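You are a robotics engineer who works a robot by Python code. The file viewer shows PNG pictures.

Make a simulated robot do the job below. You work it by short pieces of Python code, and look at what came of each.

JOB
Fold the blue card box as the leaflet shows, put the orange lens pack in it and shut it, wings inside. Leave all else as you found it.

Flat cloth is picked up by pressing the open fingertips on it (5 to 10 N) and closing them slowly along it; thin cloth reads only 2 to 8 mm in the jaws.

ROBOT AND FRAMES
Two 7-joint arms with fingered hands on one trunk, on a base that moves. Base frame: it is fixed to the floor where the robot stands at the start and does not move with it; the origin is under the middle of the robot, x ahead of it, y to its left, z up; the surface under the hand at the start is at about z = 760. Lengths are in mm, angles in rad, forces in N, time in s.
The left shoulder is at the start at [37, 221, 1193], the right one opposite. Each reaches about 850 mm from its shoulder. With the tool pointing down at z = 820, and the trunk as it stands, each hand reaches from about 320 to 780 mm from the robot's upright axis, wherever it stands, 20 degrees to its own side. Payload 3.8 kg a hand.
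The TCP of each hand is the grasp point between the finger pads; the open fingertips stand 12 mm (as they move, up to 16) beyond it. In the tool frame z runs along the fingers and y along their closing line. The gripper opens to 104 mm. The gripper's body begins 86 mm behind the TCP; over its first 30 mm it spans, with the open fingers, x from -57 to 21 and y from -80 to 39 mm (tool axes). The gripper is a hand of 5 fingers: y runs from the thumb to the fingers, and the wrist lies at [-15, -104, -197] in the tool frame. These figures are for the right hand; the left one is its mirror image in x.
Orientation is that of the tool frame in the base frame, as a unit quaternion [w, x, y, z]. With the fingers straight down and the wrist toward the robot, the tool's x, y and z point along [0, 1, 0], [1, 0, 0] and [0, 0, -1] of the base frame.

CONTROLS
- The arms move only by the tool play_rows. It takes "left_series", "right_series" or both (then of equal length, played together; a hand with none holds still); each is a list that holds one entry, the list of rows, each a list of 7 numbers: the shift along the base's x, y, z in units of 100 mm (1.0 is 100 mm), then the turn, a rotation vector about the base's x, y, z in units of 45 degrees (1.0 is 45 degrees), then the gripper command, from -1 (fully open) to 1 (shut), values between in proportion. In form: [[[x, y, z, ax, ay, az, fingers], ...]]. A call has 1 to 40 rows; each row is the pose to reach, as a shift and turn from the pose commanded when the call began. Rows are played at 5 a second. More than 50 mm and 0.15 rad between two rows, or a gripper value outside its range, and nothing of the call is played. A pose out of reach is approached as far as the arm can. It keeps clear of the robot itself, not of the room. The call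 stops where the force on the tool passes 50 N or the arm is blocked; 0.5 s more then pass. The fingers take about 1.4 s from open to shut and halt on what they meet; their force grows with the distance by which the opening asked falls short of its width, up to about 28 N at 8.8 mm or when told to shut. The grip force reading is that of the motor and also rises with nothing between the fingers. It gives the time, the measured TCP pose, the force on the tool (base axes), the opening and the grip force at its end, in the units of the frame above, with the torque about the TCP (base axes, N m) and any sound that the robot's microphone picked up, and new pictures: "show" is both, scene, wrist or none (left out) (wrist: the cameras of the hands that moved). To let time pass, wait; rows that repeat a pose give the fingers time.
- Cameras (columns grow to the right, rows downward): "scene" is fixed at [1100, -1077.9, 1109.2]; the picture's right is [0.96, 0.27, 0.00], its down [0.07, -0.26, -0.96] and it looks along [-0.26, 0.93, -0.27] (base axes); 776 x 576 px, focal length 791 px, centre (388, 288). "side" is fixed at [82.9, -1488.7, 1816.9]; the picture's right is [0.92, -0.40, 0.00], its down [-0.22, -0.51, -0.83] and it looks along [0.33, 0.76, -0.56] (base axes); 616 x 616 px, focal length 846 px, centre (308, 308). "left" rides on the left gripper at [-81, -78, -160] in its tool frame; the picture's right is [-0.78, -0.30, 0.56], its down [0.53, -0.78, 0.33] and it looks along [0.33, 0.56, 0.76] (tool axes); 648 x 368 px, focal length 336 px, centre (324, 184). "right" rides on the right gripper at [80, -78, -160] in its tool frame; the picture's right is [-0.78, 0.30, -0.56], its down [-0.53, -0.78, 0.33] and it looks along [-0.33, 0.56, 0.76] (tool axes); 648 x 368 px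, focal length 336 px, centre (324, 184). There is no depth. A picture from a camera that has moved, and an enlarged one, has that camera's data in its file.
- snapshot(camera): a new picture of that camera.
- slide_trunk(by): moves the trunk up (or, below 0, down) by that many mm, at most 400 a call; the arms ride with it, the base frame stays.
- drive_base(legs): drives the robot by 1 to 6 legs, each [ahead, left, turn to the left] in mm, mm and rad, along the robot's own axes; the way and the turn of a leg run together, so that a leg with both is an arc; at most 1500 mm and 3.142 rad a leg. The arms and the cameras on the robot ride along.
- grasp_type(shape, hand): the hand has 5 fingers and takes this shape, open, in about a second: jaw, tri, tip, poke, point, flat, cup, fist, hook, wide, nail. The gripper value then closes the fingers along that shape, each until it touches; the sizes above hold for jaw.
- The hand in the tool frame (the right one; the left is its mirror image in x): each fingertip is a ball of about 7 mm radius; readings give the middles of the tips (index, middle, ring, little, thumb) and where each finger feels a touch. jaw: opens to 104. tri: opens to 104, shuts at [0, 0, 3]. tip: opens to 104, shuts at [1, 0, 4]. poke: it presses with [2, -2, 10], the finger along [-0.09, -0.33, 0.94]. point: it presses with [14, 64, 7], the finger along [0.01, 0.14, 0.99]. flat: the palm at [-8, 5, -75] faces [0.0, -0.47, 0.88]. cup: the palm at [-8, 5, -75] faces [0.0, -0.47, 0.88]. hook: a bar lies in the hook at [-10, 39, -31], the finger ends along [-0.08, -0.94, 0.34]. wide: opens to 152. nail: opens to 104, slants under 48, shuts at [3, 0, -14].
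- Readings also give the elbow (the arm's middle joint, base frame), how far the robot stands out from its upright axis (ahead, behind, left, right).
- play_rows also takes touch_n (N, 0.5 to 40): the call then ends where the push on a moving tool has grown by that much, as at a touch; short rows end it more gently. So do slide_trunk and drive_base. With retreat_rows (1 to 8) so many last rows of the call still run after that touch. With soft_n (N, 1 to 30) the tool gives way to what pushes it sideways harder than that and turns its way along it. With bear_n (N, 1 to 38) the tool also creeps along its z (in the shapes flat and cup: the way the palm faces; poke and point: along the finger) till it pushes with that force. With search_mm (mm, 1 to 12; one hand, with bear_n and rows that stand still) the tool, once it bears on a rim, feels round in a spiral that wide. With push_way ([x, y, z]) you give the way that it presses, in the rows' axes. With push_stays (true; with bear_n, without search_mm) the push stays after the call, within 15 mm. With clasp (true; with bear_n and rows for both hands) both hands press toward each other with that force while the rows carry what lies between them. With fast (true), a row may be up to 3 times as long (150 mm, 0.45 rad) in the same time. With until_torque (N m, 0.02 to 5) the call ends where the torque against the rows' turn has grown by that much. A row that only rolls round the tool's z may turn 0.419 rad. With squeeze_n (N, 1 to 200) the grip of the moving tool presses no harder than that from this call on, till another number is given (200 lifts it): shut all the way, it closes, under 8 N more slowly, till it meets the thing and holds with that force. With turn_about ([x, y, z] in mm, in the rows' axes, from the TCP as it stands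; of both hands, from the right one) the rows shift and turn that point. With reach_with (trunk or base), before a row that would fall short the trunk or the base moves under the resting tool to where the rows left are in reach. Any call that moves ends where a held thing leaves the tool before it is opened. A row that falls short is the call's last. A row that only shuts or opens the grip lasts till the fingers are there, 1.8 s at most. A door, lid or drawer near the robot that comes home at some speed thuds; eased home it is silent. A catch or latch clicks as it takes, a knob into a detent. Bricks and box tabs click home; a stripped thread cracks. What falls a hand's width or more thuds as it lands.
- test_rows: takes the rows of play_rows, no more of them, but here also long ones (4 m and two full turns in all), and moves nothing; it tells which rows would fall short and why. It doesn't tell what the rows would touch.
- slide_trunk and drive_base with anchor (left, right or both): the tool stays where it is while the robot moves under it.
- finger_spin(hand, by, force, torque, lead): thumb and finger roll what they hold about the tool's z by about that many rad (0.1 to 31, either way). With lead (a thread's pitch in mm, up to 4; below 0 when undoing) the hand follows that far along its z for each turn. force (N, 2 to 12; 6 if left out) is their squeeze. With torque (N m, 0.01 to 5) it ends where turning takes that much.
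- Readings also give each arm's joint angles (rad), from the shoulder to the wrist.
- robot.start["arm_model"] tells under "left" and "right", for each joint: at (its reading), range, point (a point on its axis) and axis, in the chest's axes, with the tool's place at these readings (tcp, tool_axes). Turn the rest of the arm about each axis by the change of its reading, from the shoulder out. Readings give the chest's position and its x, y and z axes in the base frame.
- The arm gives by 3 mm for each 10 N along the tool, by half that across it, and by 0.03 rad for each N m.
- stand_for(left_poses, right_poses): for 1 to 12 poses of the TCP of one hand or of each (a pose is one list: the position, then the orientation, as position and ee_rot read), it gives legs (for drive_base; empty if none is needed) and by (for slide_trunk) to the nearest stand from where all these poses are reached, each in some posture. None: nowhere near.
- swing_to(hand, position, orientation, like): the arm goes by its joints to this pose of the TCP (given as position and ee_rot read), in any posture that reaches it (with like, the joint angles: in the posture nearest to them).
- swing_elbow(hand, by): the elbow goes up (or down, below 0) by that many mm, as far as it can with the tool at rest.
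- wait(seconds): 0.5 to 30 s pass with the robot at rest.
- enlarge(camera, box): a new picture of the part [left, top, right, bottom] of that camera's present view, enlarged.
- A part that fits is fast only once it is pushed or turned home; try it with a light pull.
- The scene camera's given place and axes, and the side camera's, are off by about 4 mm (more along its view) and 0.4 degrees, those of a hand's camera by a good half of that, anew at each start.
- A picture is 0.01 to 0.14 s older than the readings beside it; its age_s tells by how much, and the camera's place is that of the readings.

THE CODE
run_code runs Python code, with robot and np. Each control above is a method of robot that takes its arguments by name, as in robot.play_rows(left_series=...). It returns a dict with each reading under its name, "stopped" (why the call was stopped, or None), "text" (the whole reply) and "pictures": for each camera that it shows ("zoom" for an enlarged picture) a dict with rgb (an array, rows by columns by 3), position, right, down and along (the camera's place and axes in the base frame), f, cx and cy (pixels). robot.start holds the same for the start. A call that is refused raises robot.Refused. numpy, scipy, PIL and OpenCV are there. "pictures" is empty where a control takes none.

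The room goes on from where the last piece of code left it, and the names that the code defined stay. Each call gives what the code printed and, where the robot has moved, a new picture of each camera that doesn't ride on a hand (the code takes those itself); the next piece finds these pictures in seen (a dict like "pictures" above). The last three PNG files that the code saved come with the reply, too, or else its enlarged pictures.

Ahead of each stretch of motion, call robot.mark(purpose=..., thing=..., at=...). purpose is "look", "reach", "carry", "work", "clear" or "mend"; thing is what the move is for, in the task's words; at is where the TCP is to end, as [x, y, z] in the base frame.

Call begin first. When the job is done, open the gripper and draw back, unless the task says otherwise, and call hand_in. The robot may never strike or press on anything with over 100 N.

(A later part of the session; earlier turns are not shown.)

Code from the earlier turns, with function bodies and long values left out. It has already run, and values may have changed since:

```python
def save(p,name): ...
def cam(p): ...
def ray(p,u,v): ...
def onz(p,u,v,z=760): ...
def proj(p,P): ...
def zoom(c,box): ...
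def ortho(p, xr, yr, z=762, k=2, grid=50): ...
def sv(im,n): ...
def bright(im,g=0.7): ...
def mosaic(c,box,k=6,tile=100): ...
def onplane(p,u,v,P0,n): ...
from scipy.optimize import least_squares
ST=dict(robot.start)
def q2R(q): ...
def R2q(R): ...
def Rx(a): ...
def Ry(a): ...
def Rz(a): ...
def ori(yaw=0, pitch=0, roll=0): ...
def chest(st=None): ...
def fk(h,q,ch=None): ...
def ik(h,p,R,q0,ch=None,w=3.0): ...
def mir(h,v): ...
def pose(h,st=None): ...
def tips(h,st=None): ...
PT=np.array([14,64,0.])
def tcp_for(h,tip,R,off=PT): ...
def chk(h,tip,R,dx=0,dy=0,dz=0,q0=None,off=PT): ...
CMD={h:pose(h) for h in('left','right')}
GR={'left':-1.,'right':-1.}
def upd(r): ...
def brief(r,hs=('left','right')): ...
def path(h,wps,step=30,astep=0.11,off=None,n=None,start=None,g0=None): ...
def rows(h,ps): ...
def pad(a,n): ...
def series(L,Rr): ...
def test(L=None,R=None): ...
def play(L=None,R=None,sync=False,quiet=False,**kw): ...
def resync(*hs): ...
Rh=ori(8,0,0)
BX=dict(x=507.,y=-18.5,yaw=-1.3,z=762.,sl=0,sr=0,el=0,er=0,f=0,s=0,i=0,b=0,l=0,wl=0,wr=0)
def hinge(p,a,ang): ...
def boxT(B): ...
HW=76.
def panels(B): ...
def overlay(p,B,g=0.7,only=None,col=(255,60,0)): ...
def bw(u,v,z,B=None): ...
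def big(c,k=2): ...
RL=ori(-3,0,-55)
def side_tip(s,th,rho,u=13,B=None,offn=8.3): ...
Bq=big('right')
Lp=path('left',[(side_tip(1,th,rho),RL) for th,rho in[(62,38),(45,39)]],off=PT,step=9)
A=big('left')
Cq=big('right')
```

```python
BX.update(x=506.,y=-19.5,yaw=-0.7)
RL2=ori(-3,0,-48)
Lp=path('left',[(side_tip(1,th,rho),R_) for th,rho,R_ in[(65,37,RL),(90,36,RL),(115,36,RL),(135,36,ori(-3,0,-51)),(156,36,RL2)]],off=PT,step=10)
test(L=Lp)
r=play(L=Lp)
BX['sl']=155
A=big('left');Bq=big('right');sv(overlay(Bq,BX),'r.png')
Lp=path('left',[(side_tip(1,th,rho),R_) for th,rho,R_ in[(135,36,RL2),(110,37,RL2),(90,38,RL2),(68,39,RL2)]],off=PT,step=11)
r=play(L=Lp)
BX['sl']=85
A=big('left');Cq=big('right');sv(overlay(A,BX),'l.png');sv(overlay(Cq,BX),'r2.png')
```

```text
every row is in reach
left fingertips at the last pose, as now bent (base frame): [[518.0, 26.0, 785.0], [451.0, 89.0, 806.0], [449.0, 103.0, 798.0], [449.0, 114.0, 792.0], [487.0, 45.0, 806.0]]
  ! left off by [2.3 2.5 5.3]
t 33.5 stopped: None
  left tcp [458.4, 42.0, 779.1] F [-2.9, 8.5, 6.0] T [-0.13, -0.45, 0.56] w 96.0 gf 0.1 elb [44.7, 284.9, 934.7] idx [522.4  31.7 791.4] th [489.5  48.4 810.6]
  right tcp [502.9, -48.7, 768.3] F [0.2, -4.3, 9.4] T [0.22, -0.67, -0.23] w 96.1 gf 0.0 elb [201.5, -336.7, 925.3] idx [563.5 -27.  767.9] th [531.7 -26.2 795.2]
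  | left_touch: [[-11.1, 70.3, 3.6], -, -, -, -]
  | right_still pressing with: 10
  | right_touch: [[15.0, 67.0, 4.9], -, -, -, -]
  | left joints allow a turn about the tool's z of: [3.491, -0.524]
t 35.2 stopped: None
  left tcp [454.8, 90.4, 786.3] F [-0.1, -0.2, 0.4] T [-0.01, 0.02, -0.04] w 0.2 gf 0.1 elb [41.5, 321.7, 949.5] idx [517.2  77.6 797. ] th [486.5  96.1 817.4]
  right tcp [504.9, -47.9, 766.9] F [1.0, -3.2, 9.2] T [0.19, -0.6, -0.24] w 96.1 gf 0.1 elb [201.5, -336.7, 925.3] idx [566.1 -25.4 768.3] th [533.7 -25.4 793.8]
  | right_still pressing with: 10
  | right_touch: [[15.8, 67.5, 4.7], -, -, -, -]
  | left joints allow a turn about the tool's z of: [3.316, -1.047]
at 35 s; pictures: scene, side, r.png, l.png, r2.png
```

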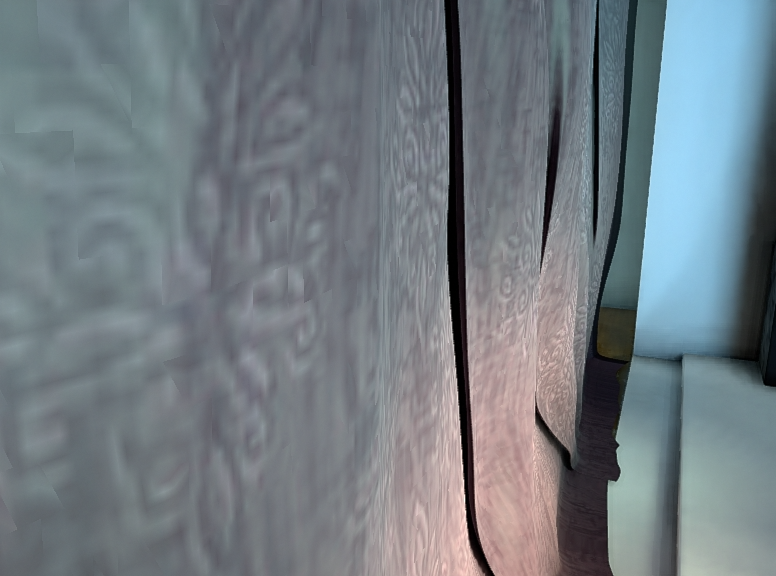

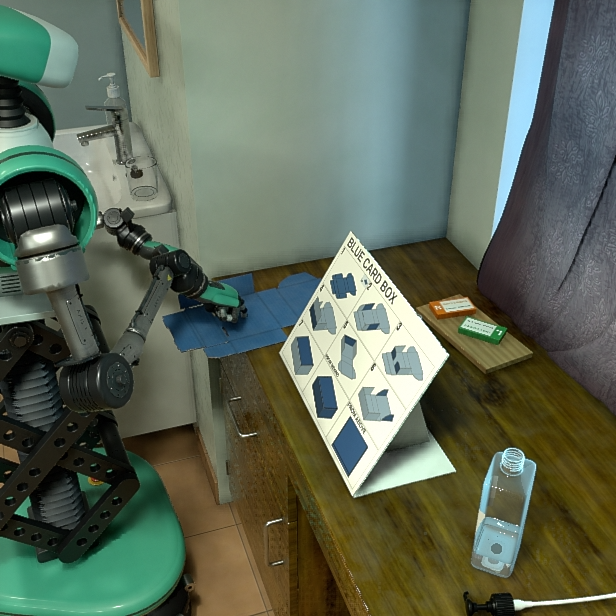

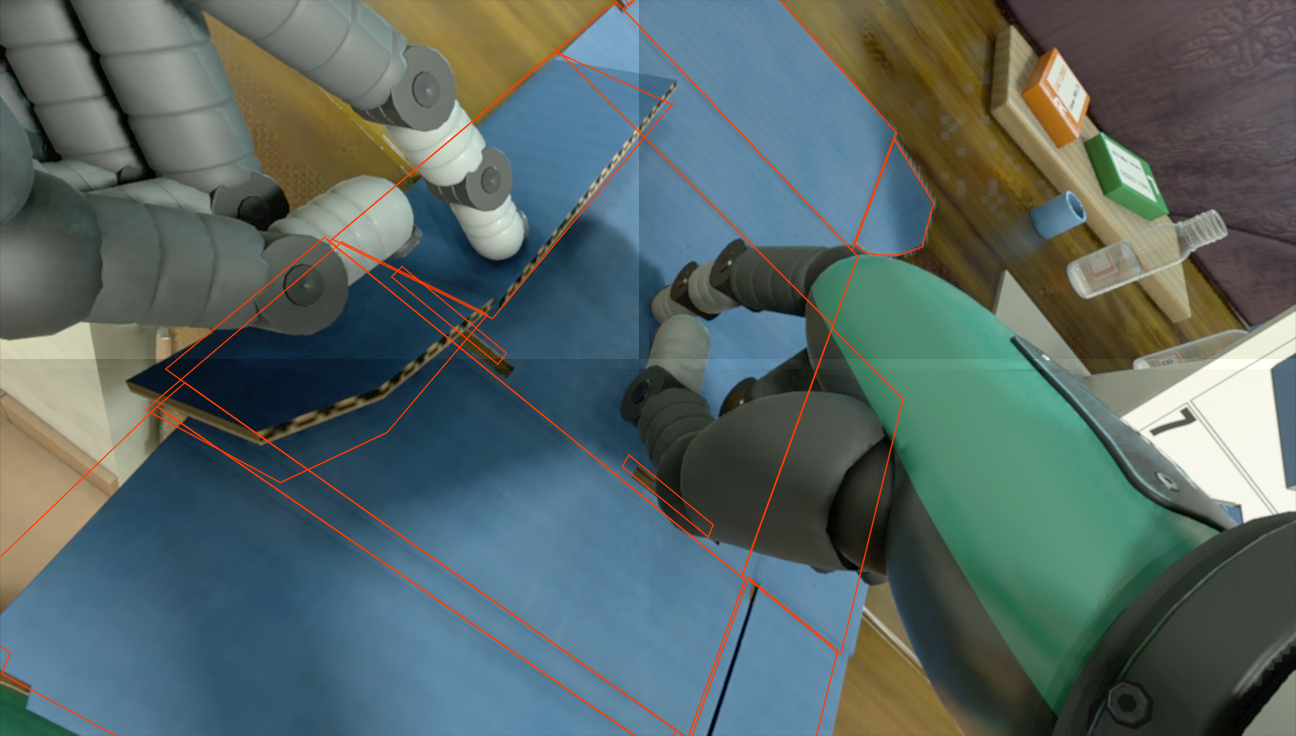

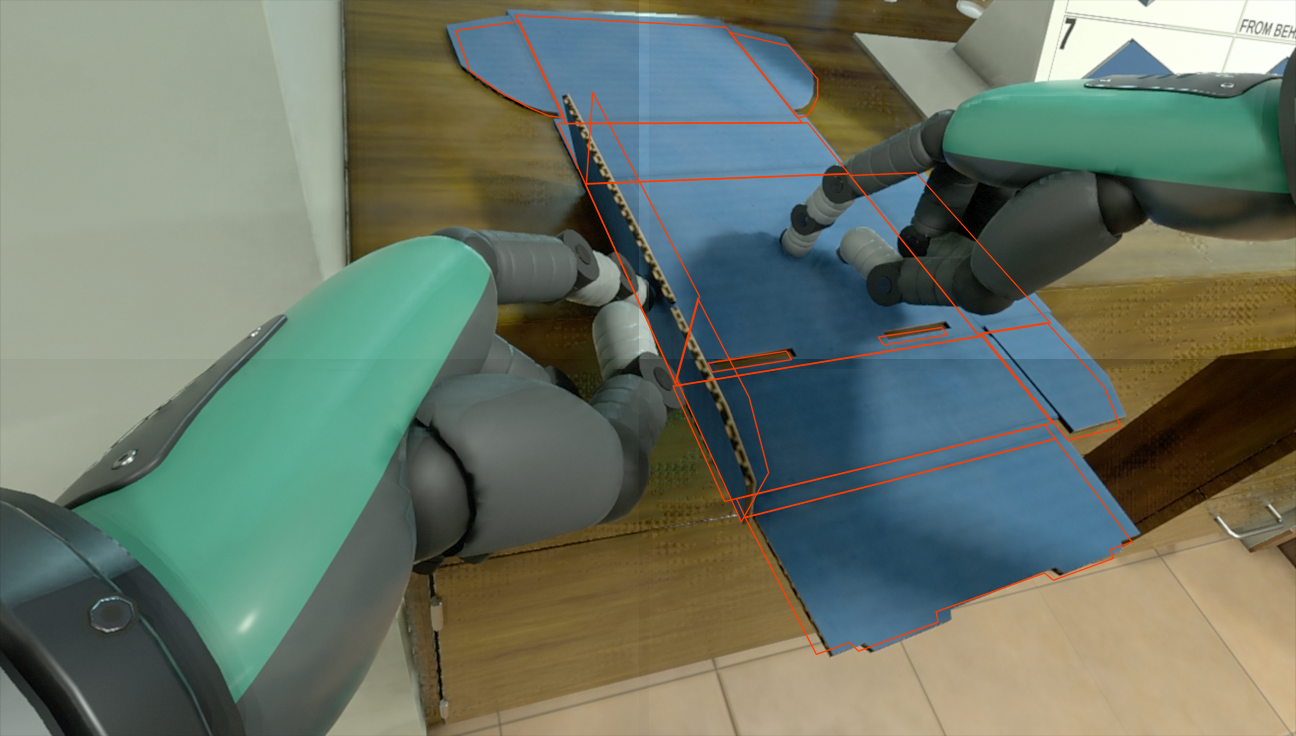

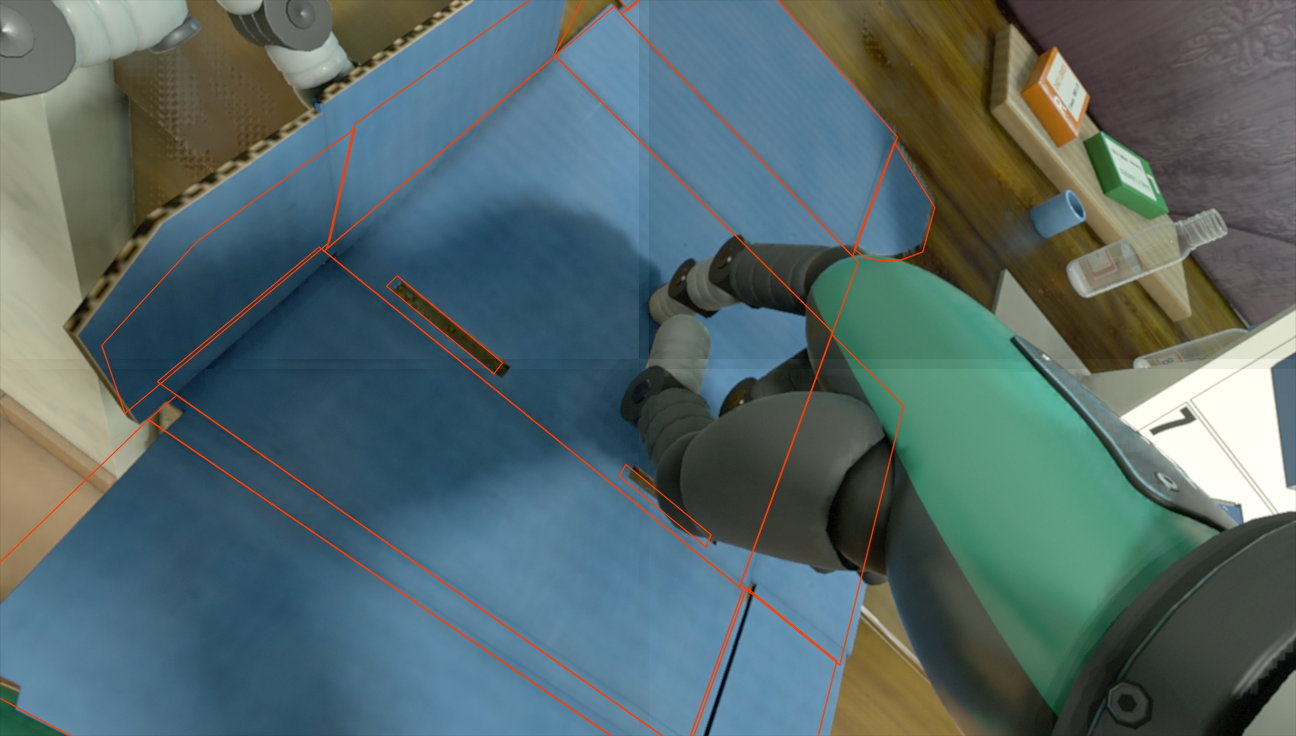

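```python
def fit(B,free,obs,verbose=True):
    """obs: list of (pic,panel,vertex,u,v)"""
    def f(x):
        b=dict(B);b.update(dict(zip(free,x)));P=panels(b);res=[]
        for pic,n,i,u,v in obs:
            X=P[n][i]; d=(X-np.array(pic['position']))@np.array(pic['along'])
            res+=list((proj(pic,X)-[u,v])*d/pic['f'])
        return np.r_[res,0.002*(x-x0)]
    x0=np.array([B[k] for k in free],float)
    s=least_squares(f,x0); b=dict(B);b.update(dict(zip(free,[float(a) for a in s.x])))
    if verbose: print({k:round(b[k],1) for k in free},'res',np.round(s.fun[:-len(free)],1).tolist())
    return b
b=fit(BX,['x','y','yaw','sl'],[(Bq,'sl',2,677,82),(Bq,'sl',3,492,306),(Bq,'sl',1,556,60),(Bq,'slotl',0,506,377),(Bq,'er',0,757,583),(Bq,'l',2,897,130)])
b=fit(BX,['x','y','yaw','sl','el'],[(A,'sl',2,567,97),(A,'sl',3,672,300),(Cq,'sl',3,318,100),(Cq,'slotl',0,502,378),(Cq,'slotl',3,393,289),(Cq,'er',0,756,585),(Cq,'el',3,69,327),(Cq,'el',4,137,420),(A,'l',1,509,11),(A,'er',3,1124,416),(A,'wl',5,447,25)])
BX=b
sv(overlay(A,BX),'l.png');sv(overlay(Cq,BX),'r2.png')
sv(bright(zoom('right',[100,70,260,160])['rgb']),'z.png')
```

```text
{'x': 504.6, 'y': -23.5, 'yaw': 0.3, 'sl': 142.1} res [0.1, 0.0, 1.2, -0.4, -0.3, -0.5, -0.2, 0.1, -0.1, 0.2, -1.1, 0.8]
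{'x': 508.0, 'y': -22.1, 'yaw': 0.5, 'sl': 71.5, 'el': -1.2} res [-0.3, -0.2, 0.5, 1.0, -0.2, 0.0, 0.4, -0.7, 0.7, 0.4, -0.2, -1.2, 0.4, 0.0, -0.3, -0.2, 0.1, 2.0, -2.4, 0.3, 1.5, 3.0]
at 35 s; pictures: l.png, r2.png, z.png
```

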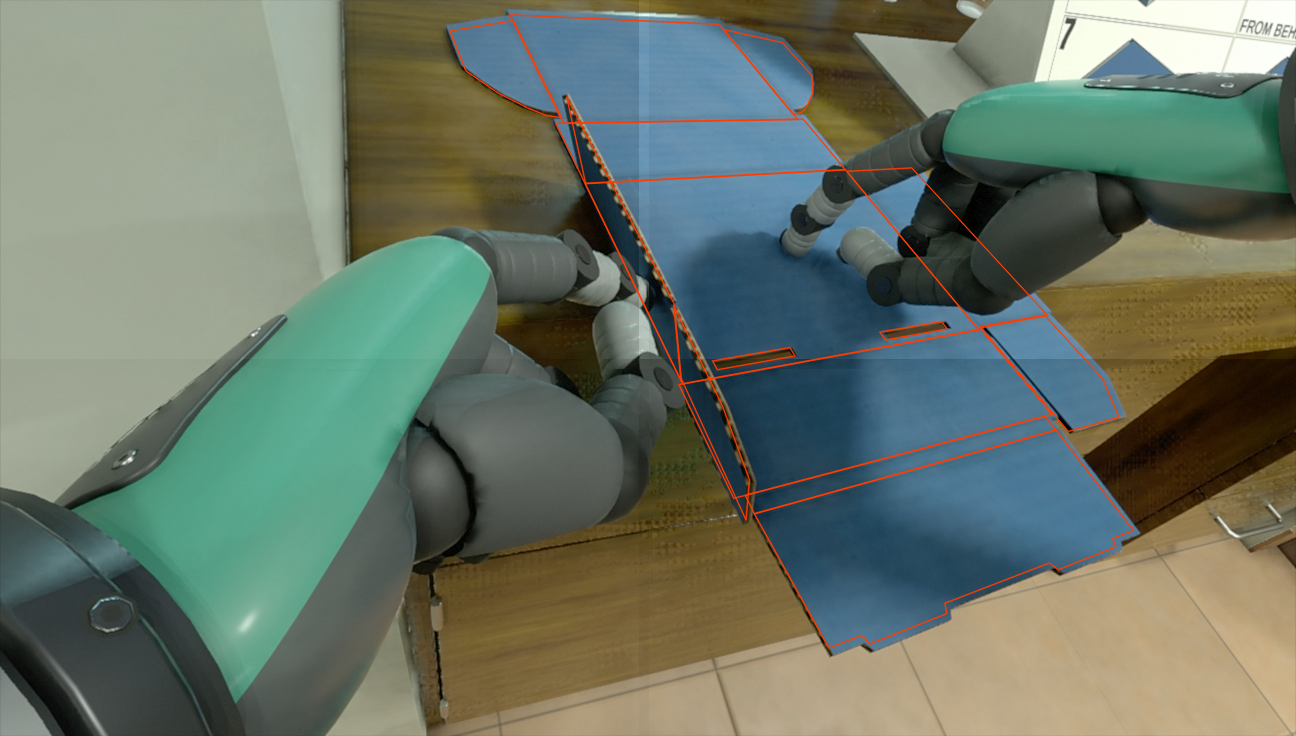

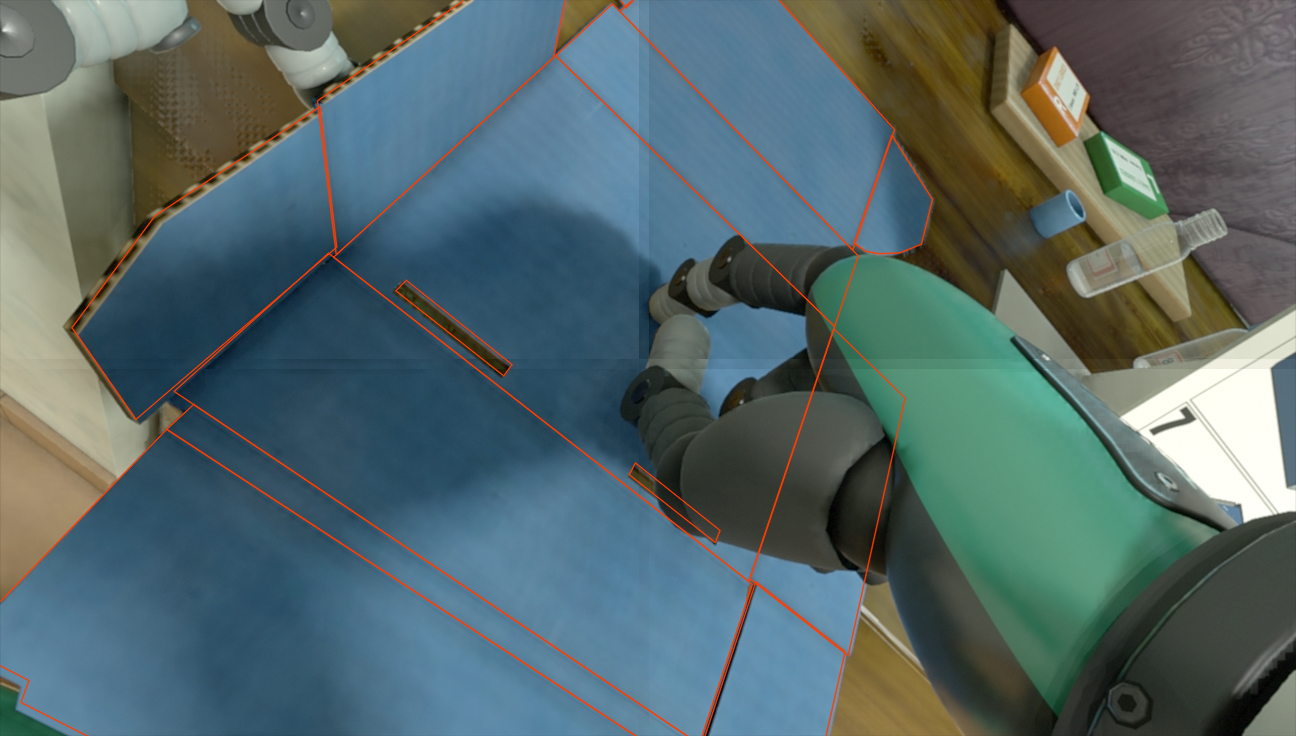

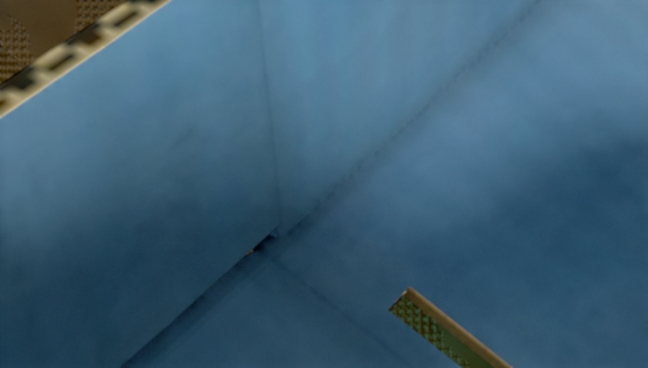

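```python
robot.mark(purpose='reach',thing='right side wall of the blue card box',at=[450,-155,733])
RR=ori(2,0,55)
HL=ori(-10,-15,0)
Rp=path('right',[(bw(56,-6,22),ori(8,0,3)),(bw(25,-90,40),ori(6,0,25)),(bw(0,-150,15),ori(3,0,50)),(bw(1,-148,-15),RR),(bw(3,-121,-18),RR)],off=PT,n=20)
Lp=path('left',[(bw(8,108,48),RL2),(bw(15,100,85),ori(-5,-5,-35)),(bw(45,30,75),ori(-9,-13,-10)),(bw(58,-6,35),HL),(bw(58,-8,14),HL)],off=PT,n=20)
def cams(Lp,Rp):
    n=max(len(Lp),len(Rp));Lp=pad(Lp,n);Rp=pad(Rp,n)
    pts=np.array([[80,-78,-160],[-15,-104,-197],[-15,-70,-150],[0,-20,-100],[10,25,-70],[15,-20,-50],[14,64,0],[18,10,-25]]);rad=np.array([32,48,45,28,16,14,8,11])
    out=[]
    for a,b in zip(Lp,Rp):
        A=a[0]+mir('left',pts)@a[1].T;Bb=b[0]+pts@b[1].T
        out.append((np.linalg.norm(A[:,None]-Bb[None],axis=2)-rad[:,None]-rad[None]).min())
    return np.round(out)
print(cams(Lp,Rp))
test(Lp,Rp)
```

```text
[ 98. 105. 116. 129. 143. 154. 163. 168. 170. 172. 174. 175. 176. 175. 173. 165. 156. 149. 136. 114.]
every row is in reach
left fingertips at the last pose, as now bent (base frame): [[564.0, -30.0, 777.0], [517.0, 2.0, 851.0], [518.0, 17.0, 856.0], [521.0, 29.0, 860.0], [540.0, -30.0, 811.0]]
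right fingertips at the last pose, as now bent (base frame): [[507.0, -143.0, 739.0], [441.0, -207.0, 753.0], [439.0, -220.0, 744.0], [439.0, -230.0, 736.0], [477.0, -164.0, 758.0]]
at 35 s; pictures: scene, side
```

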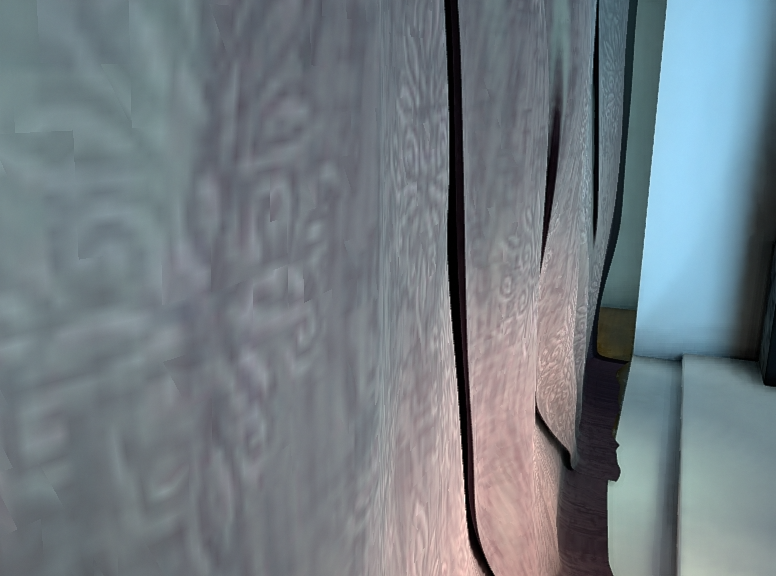

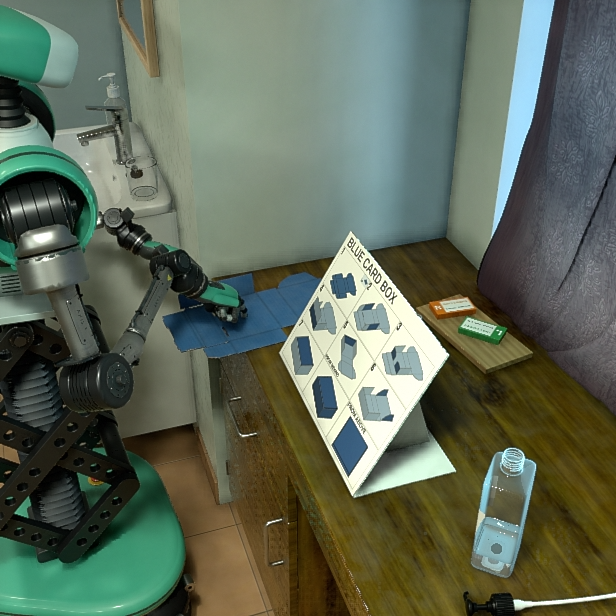

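```python
import re,json
def truecmd(h):
    t=robot.test_rows(**{h+'_series':[[[0,0,0,0,0,0,GR[h]]]]})['text']
    m=re.search(h+r' fingertips.*?: (\[\[.*?\]\])',t); F=np.array(json.loads(m.group(1)))
    p,R_=CMD[h]; loc=np.array(ST[h+'_fingertips'])
    d=(F-(p+loc@R_.T)).mean(0); CMD[h]=(p+d,R_); return d
CMD['right']=(CMD['right'][0],Rh)
print(truecmd('right'),truecmd('left'))
Rp=path('right',[(bw(55,-6,22),ori(8,0,3)),(bw(25,-90,40),ori(6,0,25)),(bw(-2,-150,15),ori(3,0,50)),(bw(0,-146,-15),RR)],off=PT,n=18)
Lp=path('left',[(bw(8,108,48),RL2),(bw(15,100,85),ori(-5,-5,-35)),(bw(45,30,75),ori(-9,-13,-10)),(bw(58,-6,35),HL),(bw(58,-8,11),HL)],off=PT,n=18)
r=play(Lp,Rp)
p,R_=CMD['left']
robot.mark(purpose='work',thing='base of the blue card box (hold it down)',at=list(map(float,p+[0,0,-4])))
r=play(L=[(p+[0,0,-3],R_,-1)]+[(p+[0,0,-5],R_,-1)]*3,bear_n=11,push_way=[0,0,-1],push_stays=True)
A=big('left');Cq=big('right');sv(overlay(A,BX),'l.png');sv(overlay(Cq,BX),'r2.png')
```

```text
[-2.9 -1.2 -5. ] [-0.8 -0.9  0.9]
t 39.5 stopped: None
  left tcp [506.3, -5.1, 788.0] F [0.5, -0.2, -1.0] T [0.02, 0.0, 0.01] w 96.1 gf 0.0 elb [257.0, 262.3, 919.1] idx [563.9 -29.5 771.9] th [539.7 -29.4 805.3]
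  right tcp [445.5, -178.5, 735.8] F [0.4, 0.5, 0.0] T [0.02, -0.03, 0.03] w 0.2 gf 0.0 elb [198.8, -494.9, 1095.3] idx [ 507.3 -167.4  747.2] th [ 478.1 -187.9  765.9]
  | left joints allow a turn about the tool's z of: [3.665, -0.873]
  | right joints allow a turn about the tool's z of: [0.175, -5.585]
  ! left off by [ 0.6 -2.2 -2. ]
t 40.5 stopped: None
  left tcp [508.2, -7.2, 782.6] F [-2.8, 1.0, 10.8] T [-0.27, -0.71, 0.0] w 96.1 gf 0.1 elb [250.4, 268.4, 918.0] idx [565.4 -30.4 769.2] th [541.  -31.2 801.2]
  right tcp [444.7, -178.4, 734.7] F [-0.8, -0.2, 0.1] T [-0.03, -0.02, 0.0] w 0.2 gf 0.0 elb [198.8, -494.9, 1095.3] idx [ 506.5 -167.3  746.1] th [ 477.3 -187.8  764.8]
  | left_mean force: [-2.46, 1.34, 13.72]
  | left_still pressing with: 11
  | left_touch: [[-11.0, 67.9, 5.2], -, -, -, -]
  | right_mean force: [-0.23, 0.31, 0.27]
  | left joints allow a turn about the tool's z of: [3.665, -0.873]
at 41 s; pictures: scene, side, l.png, r2.png
```

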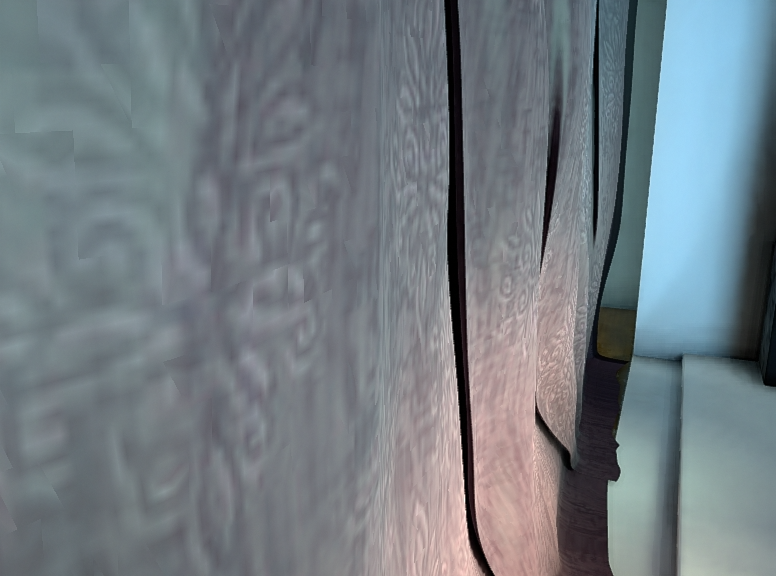

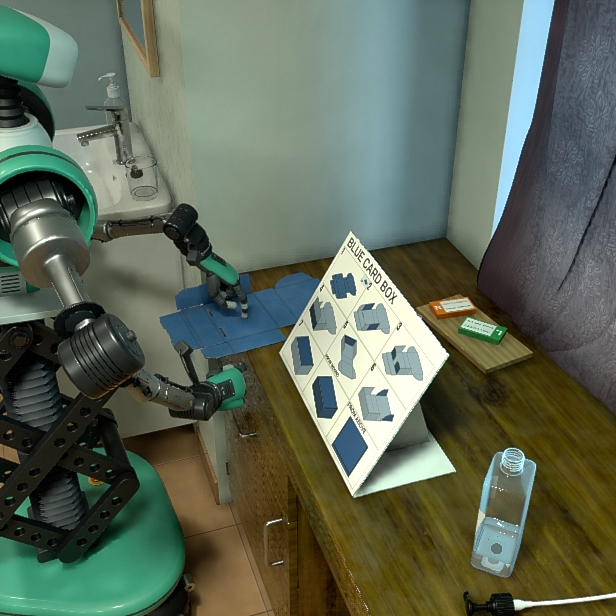

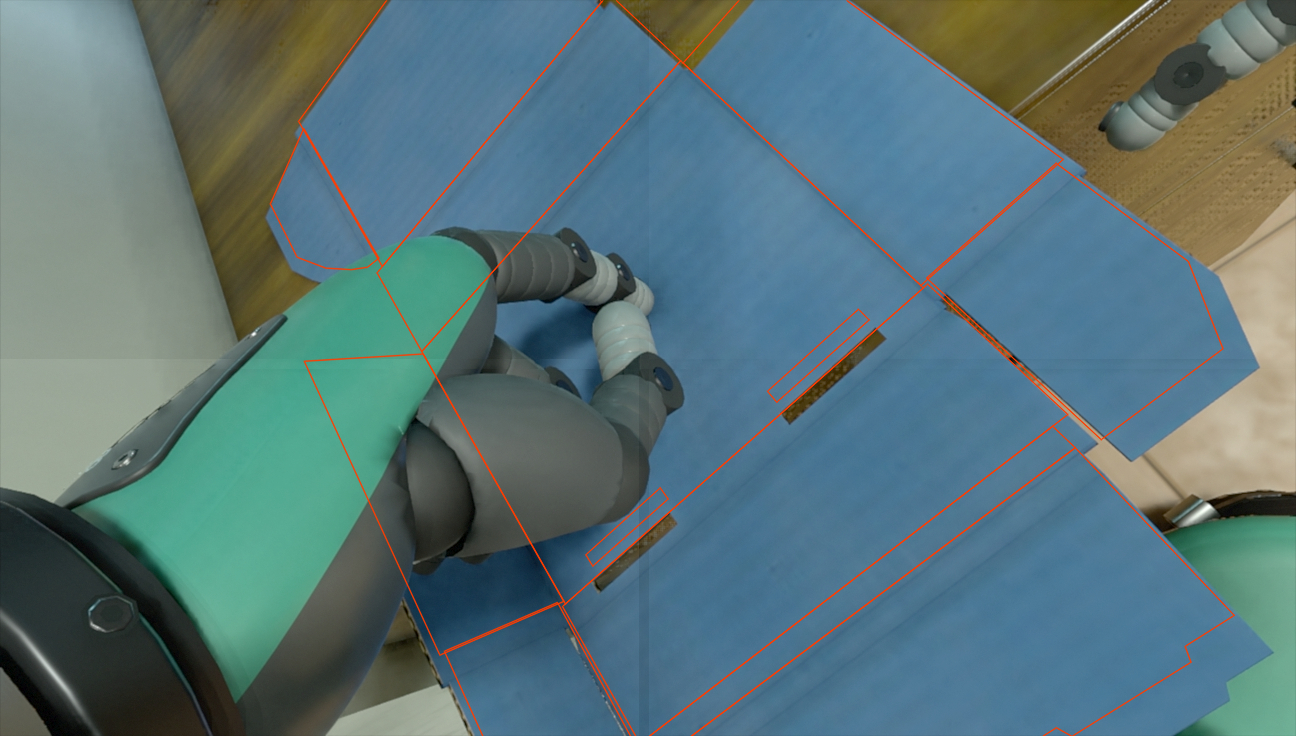

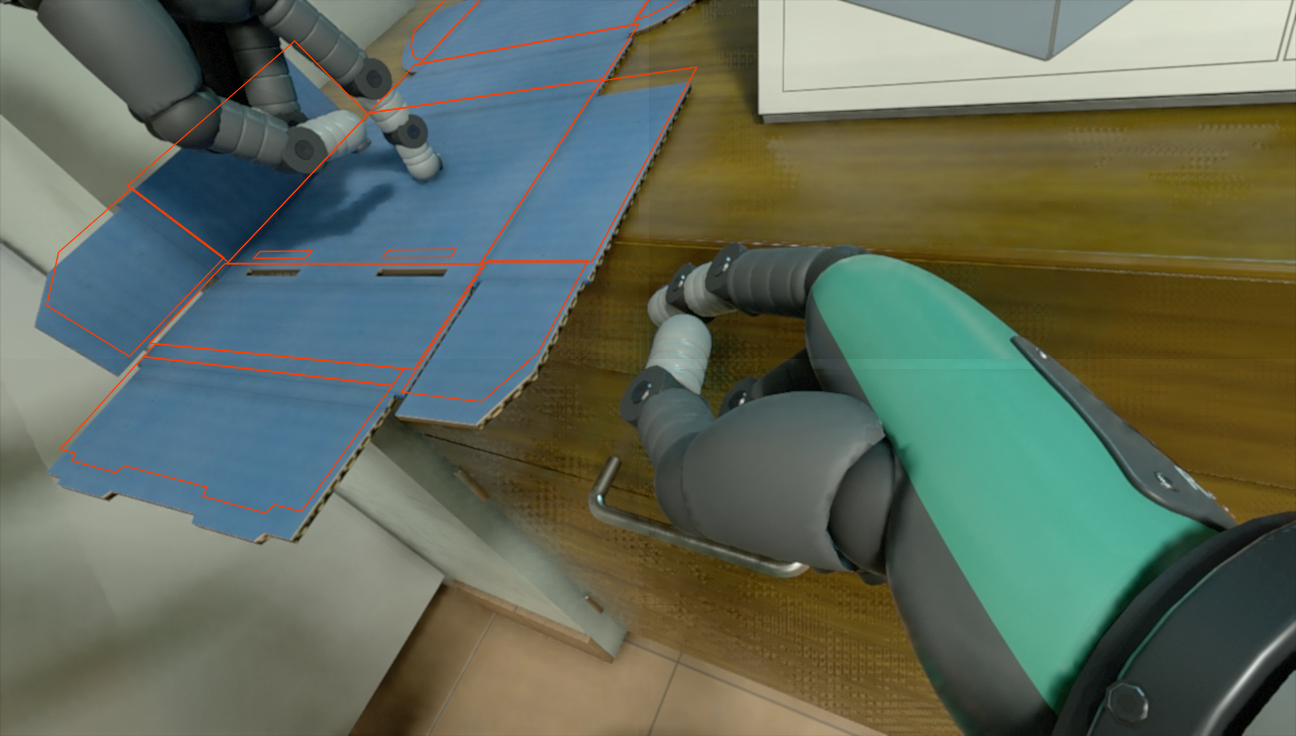

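```python
BX=fit(BX,['x','y','yaw'],[(A,'sr',3,1084,172),(A,'er',3,1258,366),(A,'er',4,1133,460),(A,'slotr',3,885,338),(A,'slotr',0,790,424),(A,'sr',1,693,70),(Cq,'sr',2,689,82),(Cq,'er',4,397,417),(Cq,'er',3,481,425),(Cq,'i',10,296,537),(Cq,'i',1,50,470)])
print(ST['right_joint angles'],ST['left_joint angles'])
Rp=path('right',[(bw(7,-133,-18),RR),(bw(9,-121,-17),RR)]+[(side_tip(-1,th,rho,u),R_) for th,rho,u,R_ in[(0,43,9,RR),(15,41,10,RR),(30,39,12,RR),(50,37,14,RR),(70,36,14,RR),(90,36,14,RR),(110,36,14,ori(2,0,52)),(138,36,14,ori(2,0,48))]],off=PT,step=9)
print(len(Rp),cams([(CMD['left'][0],CMD['left'][1],-1)],Rp))
test(R=Rp)
```

```text
{'x': 499.9, 'y': -23.2, 'yaw': 1.2} res [0.7, -0.2, -0.3, -0.4, -0.2, -0.6, 1.2, -0.9, 1.6, -1.5, 0.2, 1.5, 0.7, -2.8, -1.3, -1.9, -1.8, -1.1, -1.5, -0.3, -2.4, -0.0]
[0.304, 1.299, -1.265, 1.845, 0.682, 0.339, 1.264] [0.333, 0.225, -0.827, 1.923, 0.075, -1.587, 0.698]
14 [126. 117. 111. 106. 102.  96.  90.  82.  75.  66.  57.  49.  40.  33.]
every row is in reach
right fingertips at the last pose, as now bent (base frame): [[512.0, -76.0, 792.0], [447.0, -138.0, 813.0], [444.0, -152.0, 806.0], [445.0, -163.0, 800.0], [482.0, -95.0, 814.0]]
at 41 s; pictures: scene, side
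```

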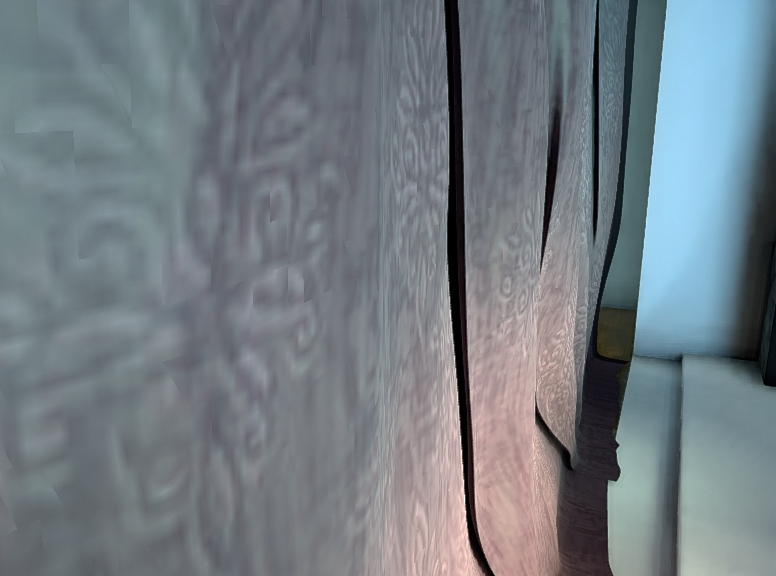

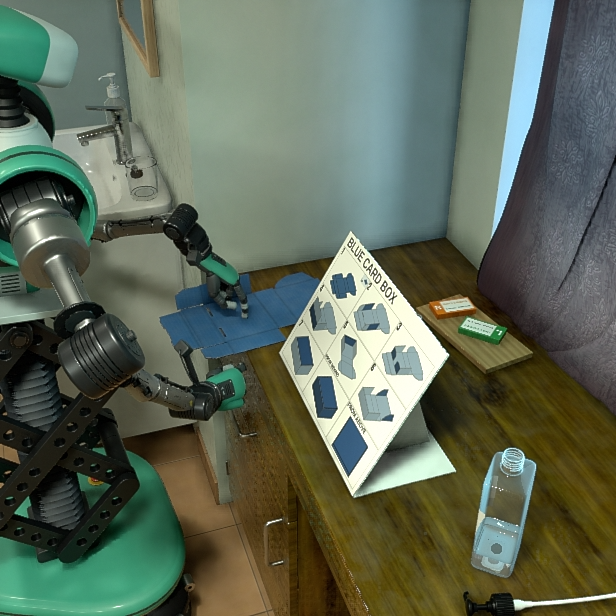

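```python
robot.mark(purpose='work',thing='right side wall of the blue card box',at=[450,-88,780])
Rp=path('right',[(bw(7,-133,-18),RR),(bw(9,-121,-17),RR)]+[(side_tip(-1,th,rho,u),R_) for th,rho,u,R_ in[(0,43,9,RR),(15,41,10,RR),(35,38.5,12,RR)]],off=PT,step=8)
r=play(R=Rp); Ca=robot.snapshot(camera='right')['pictures']['right']
Rp=path('right',[(side_tip(-1,th,rho,u),R_) for th,rho,u,R_ in[(50,37,14,RR),(70,36,14,RR),(90,36,14,RR),(110,36,14,ori(2,0,52)),(137,36,14,ori(2,0,48))]],off=PT,step=8)
r=play(R=Rp)
for t in(1,2,3):
    r=upd(robot.wait(seconds=t)); print(r['time'],r.get('right_mean force'),r['right_torque'],r.get('left_mean force'))
BX['sr']=137
A=big('left');Cq=big('right');sv(overlay(A,BX),'l.png');sv(overlay(Cq,BX),'r2.png')
```

```text
t 42.6 stopped: None
  left tcp [507.0, -5.0, 782.7] F [-2.2, 1.4, 10.7] T [-0.24, -0.65, 0.05] w 0.1 gf 0.0 elb [252.3, 268.8, 918.5] idx [566.1 -29.9 768. ] th [539.8 -29.3 801. ]
  right tcp [449.1, -145.9, 765.3] F [0.1, -2.6, -2.3] T [0.02, 0.14, -0.13] w 96.0 gf 0.0 elb [191.4, -497.0, 1094.4] idx [ 511.3 -135.9  774.3] th [ 481.8 -155.6  795.2]
  | left_still pressing with: 11
  | left_touch: [[-11.2, 69.5, 4.1], -, -, -, -]
  | right_touch: [[18.0, 60.9, -7.6], -, -, -, -]
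  | right joints allow a turn about the tool's z of: [0.175, -6.283]
t 45.0 stopped: None
  left tcp [508.7, -5.3, 783.0] F [0.4, 2.8, 10.1] T [-0.17, -0.66, 0.15] w 0.1 gf 0.0 elb [252.3, 268.8, 918.5] idx [566.6 -30.  769.4] th [541.6 -29.5 801.4]
  right tcp [450.8, -89.8, 784.8] F [0.7, -2.4, 1.9] T [0.07, -0.11, -0.15] w 0.2 gf 0.1 elb [113.1, -448.8, 1015.4] idx [514.8 -77.1 796.2] th [483.1 -95.9 816.1]
  | left_still pressing with: 11
  | left_touch: [[-11.6, 70.4, 5.0], -, -, -, -]
  | right_touch: [[16.3, 65.8, 4.4], -, -, -, -]
  | right joints allow a turn about the tool's z of: [2.443, -0.175]
46.0 [1.27, -1.34, 2.62] [0.06, -0.16, -0.13] [-0.19, 2.23, 10.64]
48.0 [0.85, -1.59, 1.99] [0.03, -0.08, -0.14] [-0.05, 1.97, 10.8]
51.0 [0.27, -1.54, 1.58] [0.04, -0.11, -0.09] [0.44, 1.92, 10.61]
at 51 s; pictures: scene, side, l.png, r2.png
```

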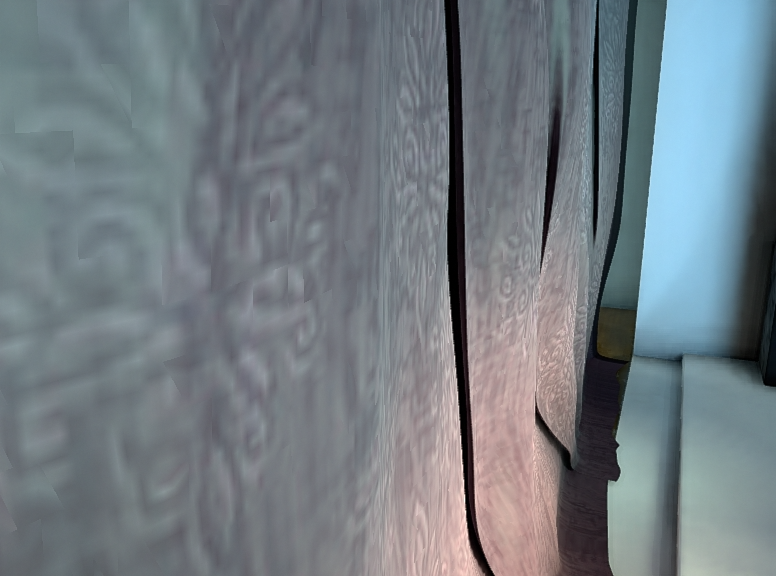

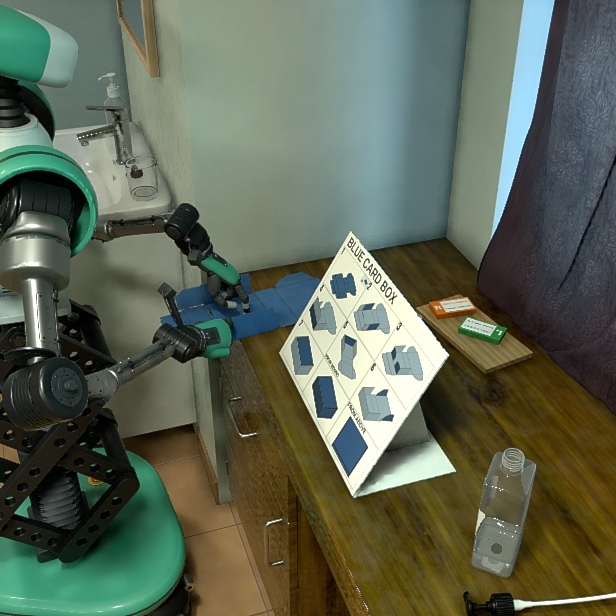

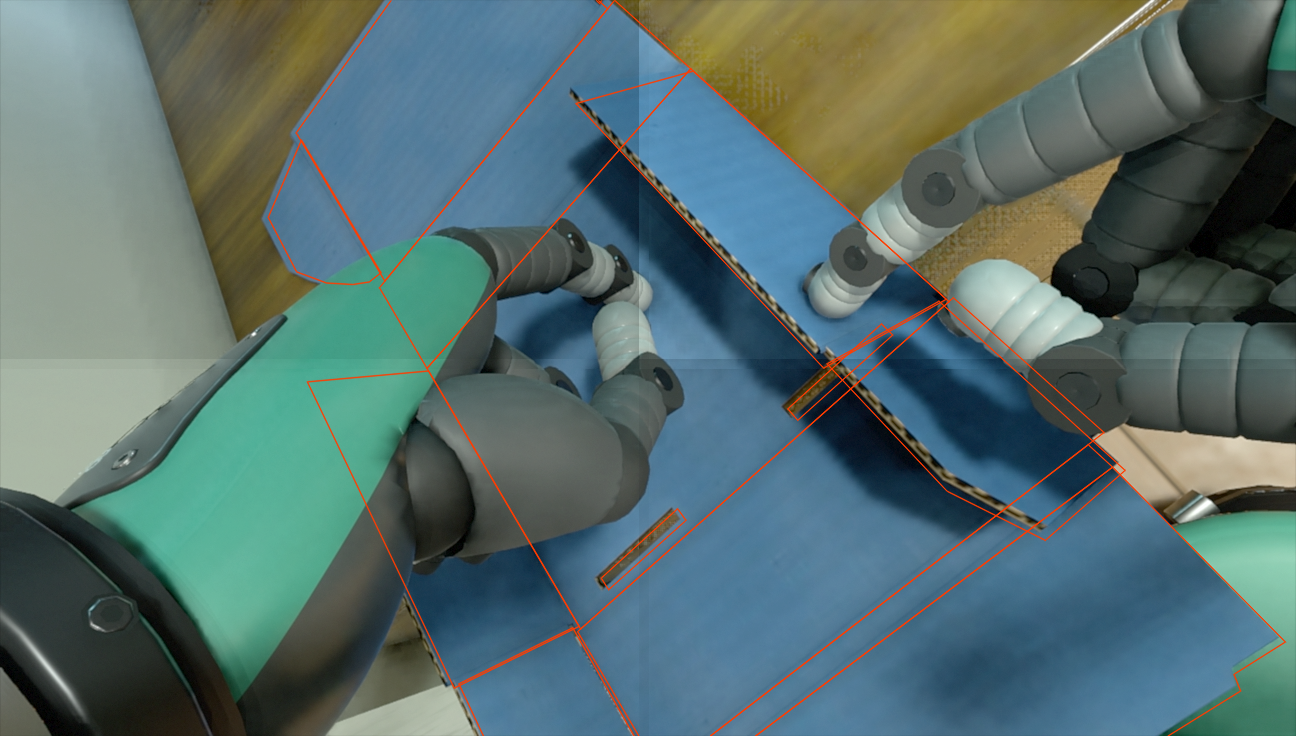

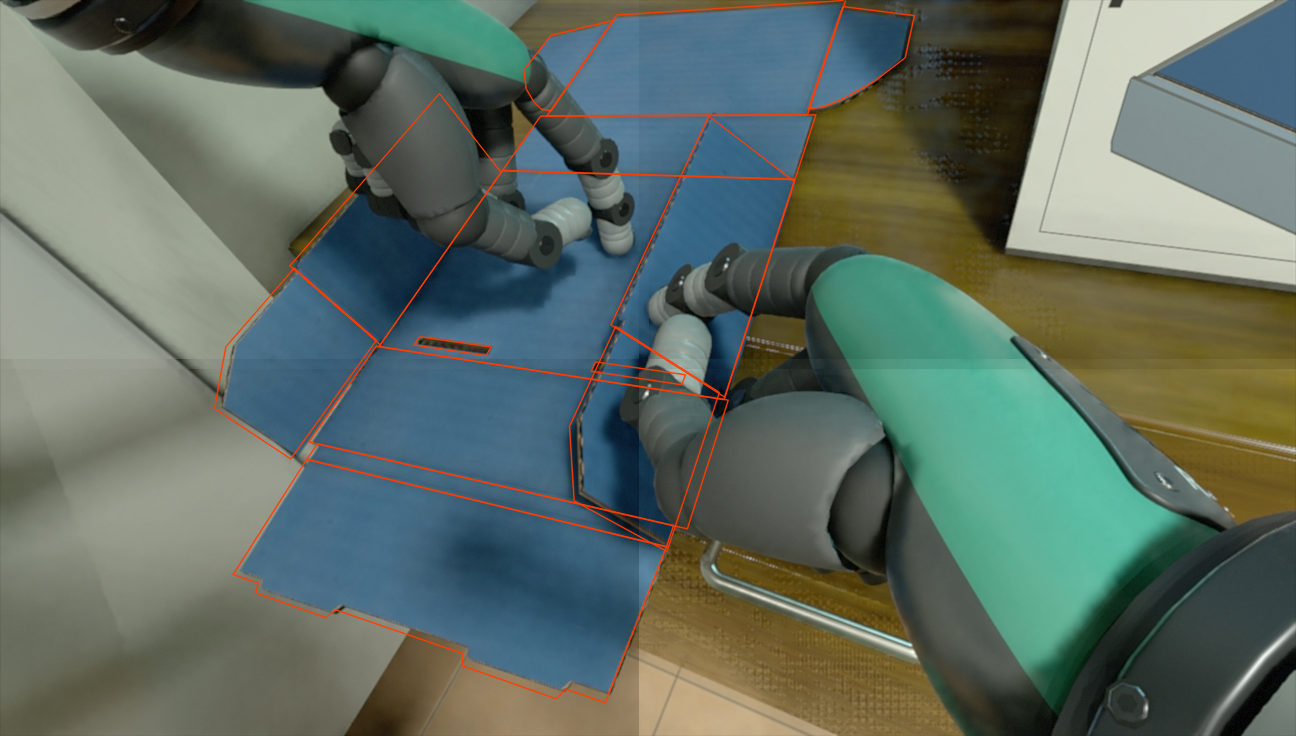

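```python
for t in(3,3):
    r=upd(robot.wait(seconds=t)); print(r['time'],r.get('right_mean force'),r['right_torque'],r.get('left_mean force'))
print(fit(BX,['x','y','yaw','sr'],[(A,'sr',2,571,92),(A,'sr',3,818,350),(A,'slotl',3,675,513),(A,'slotl',0,604,590),(Cq,'sr',2,711,116),(Cq,'sr',3,615,325),(Cq,'wr',5,913,15),(Cq,'i',10,606,697)])['sr'])
Rp=path('right',[(side_tip(-1,th,rho,u),R_) for th,rho,u,R_ in[(118,37,13,ori(2,0,48)),(95,38,11,ori(2,0,45)),(70,40,5,ori(2,0,40))]],off=PT,step=11)
r=play(R=Rp)
BX['sr']=75
A=big('left');Cq=big('right');sv(overlay(A,BX),'l.png');sv(overlay(Cq,BX),'r2.png')
```

```text
54.0 [0.12, -1.58, 1.49] [0.02, -0.11, -0.12] [0.82, 1.79, 10.94]
57.0 [-0.3, -1.47, 1.56] [0.05, -0.08, -0.12] [1.06, 1.36, 10.65]
{'x': 501.2, 'y': -23.4, 'yaw': 1.2, 'sr': 135.1} res [0.9, 1.2, 1.0, 2.3, -22.4, 23.6, 24.8, -23.1, 0.3, -1.9, -0.2, -1.8, 0.8, -0.6, 0.3, 0.0]
135.08499402602
t 58.6 stopped: None
  left tcp [507.9, -5.5, 783.7] F [1.1, 1.0, 12.1] T [-0.25, -0.83, 0.13] w 0.0 gf 0.0 elb [252.3, 268.8, 918.5] idx [564.9 -29.8 770.7] th [540.7 -29.6 802.3]
  right tcp [440.9, -133.3, 788.2] F [0.5, -0.1, -0.2] T [-0.03, -0.01, 0.03] w 96.2 gf 0.1 elb [99.0, -461.7, 1040.9] idx [ 502.2 -119.   796. ] th [ 473.1 -134.7  820.1]
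  | left_still pressing with: 11
  | left_touch: [[-11.1, 68.9, 4.9], -, -, -, -]
  | right joints allow a turn about the tool's z of: [2.443, -0.175]
at 59 s; pictures: scene, side, l.png, r2.png
```

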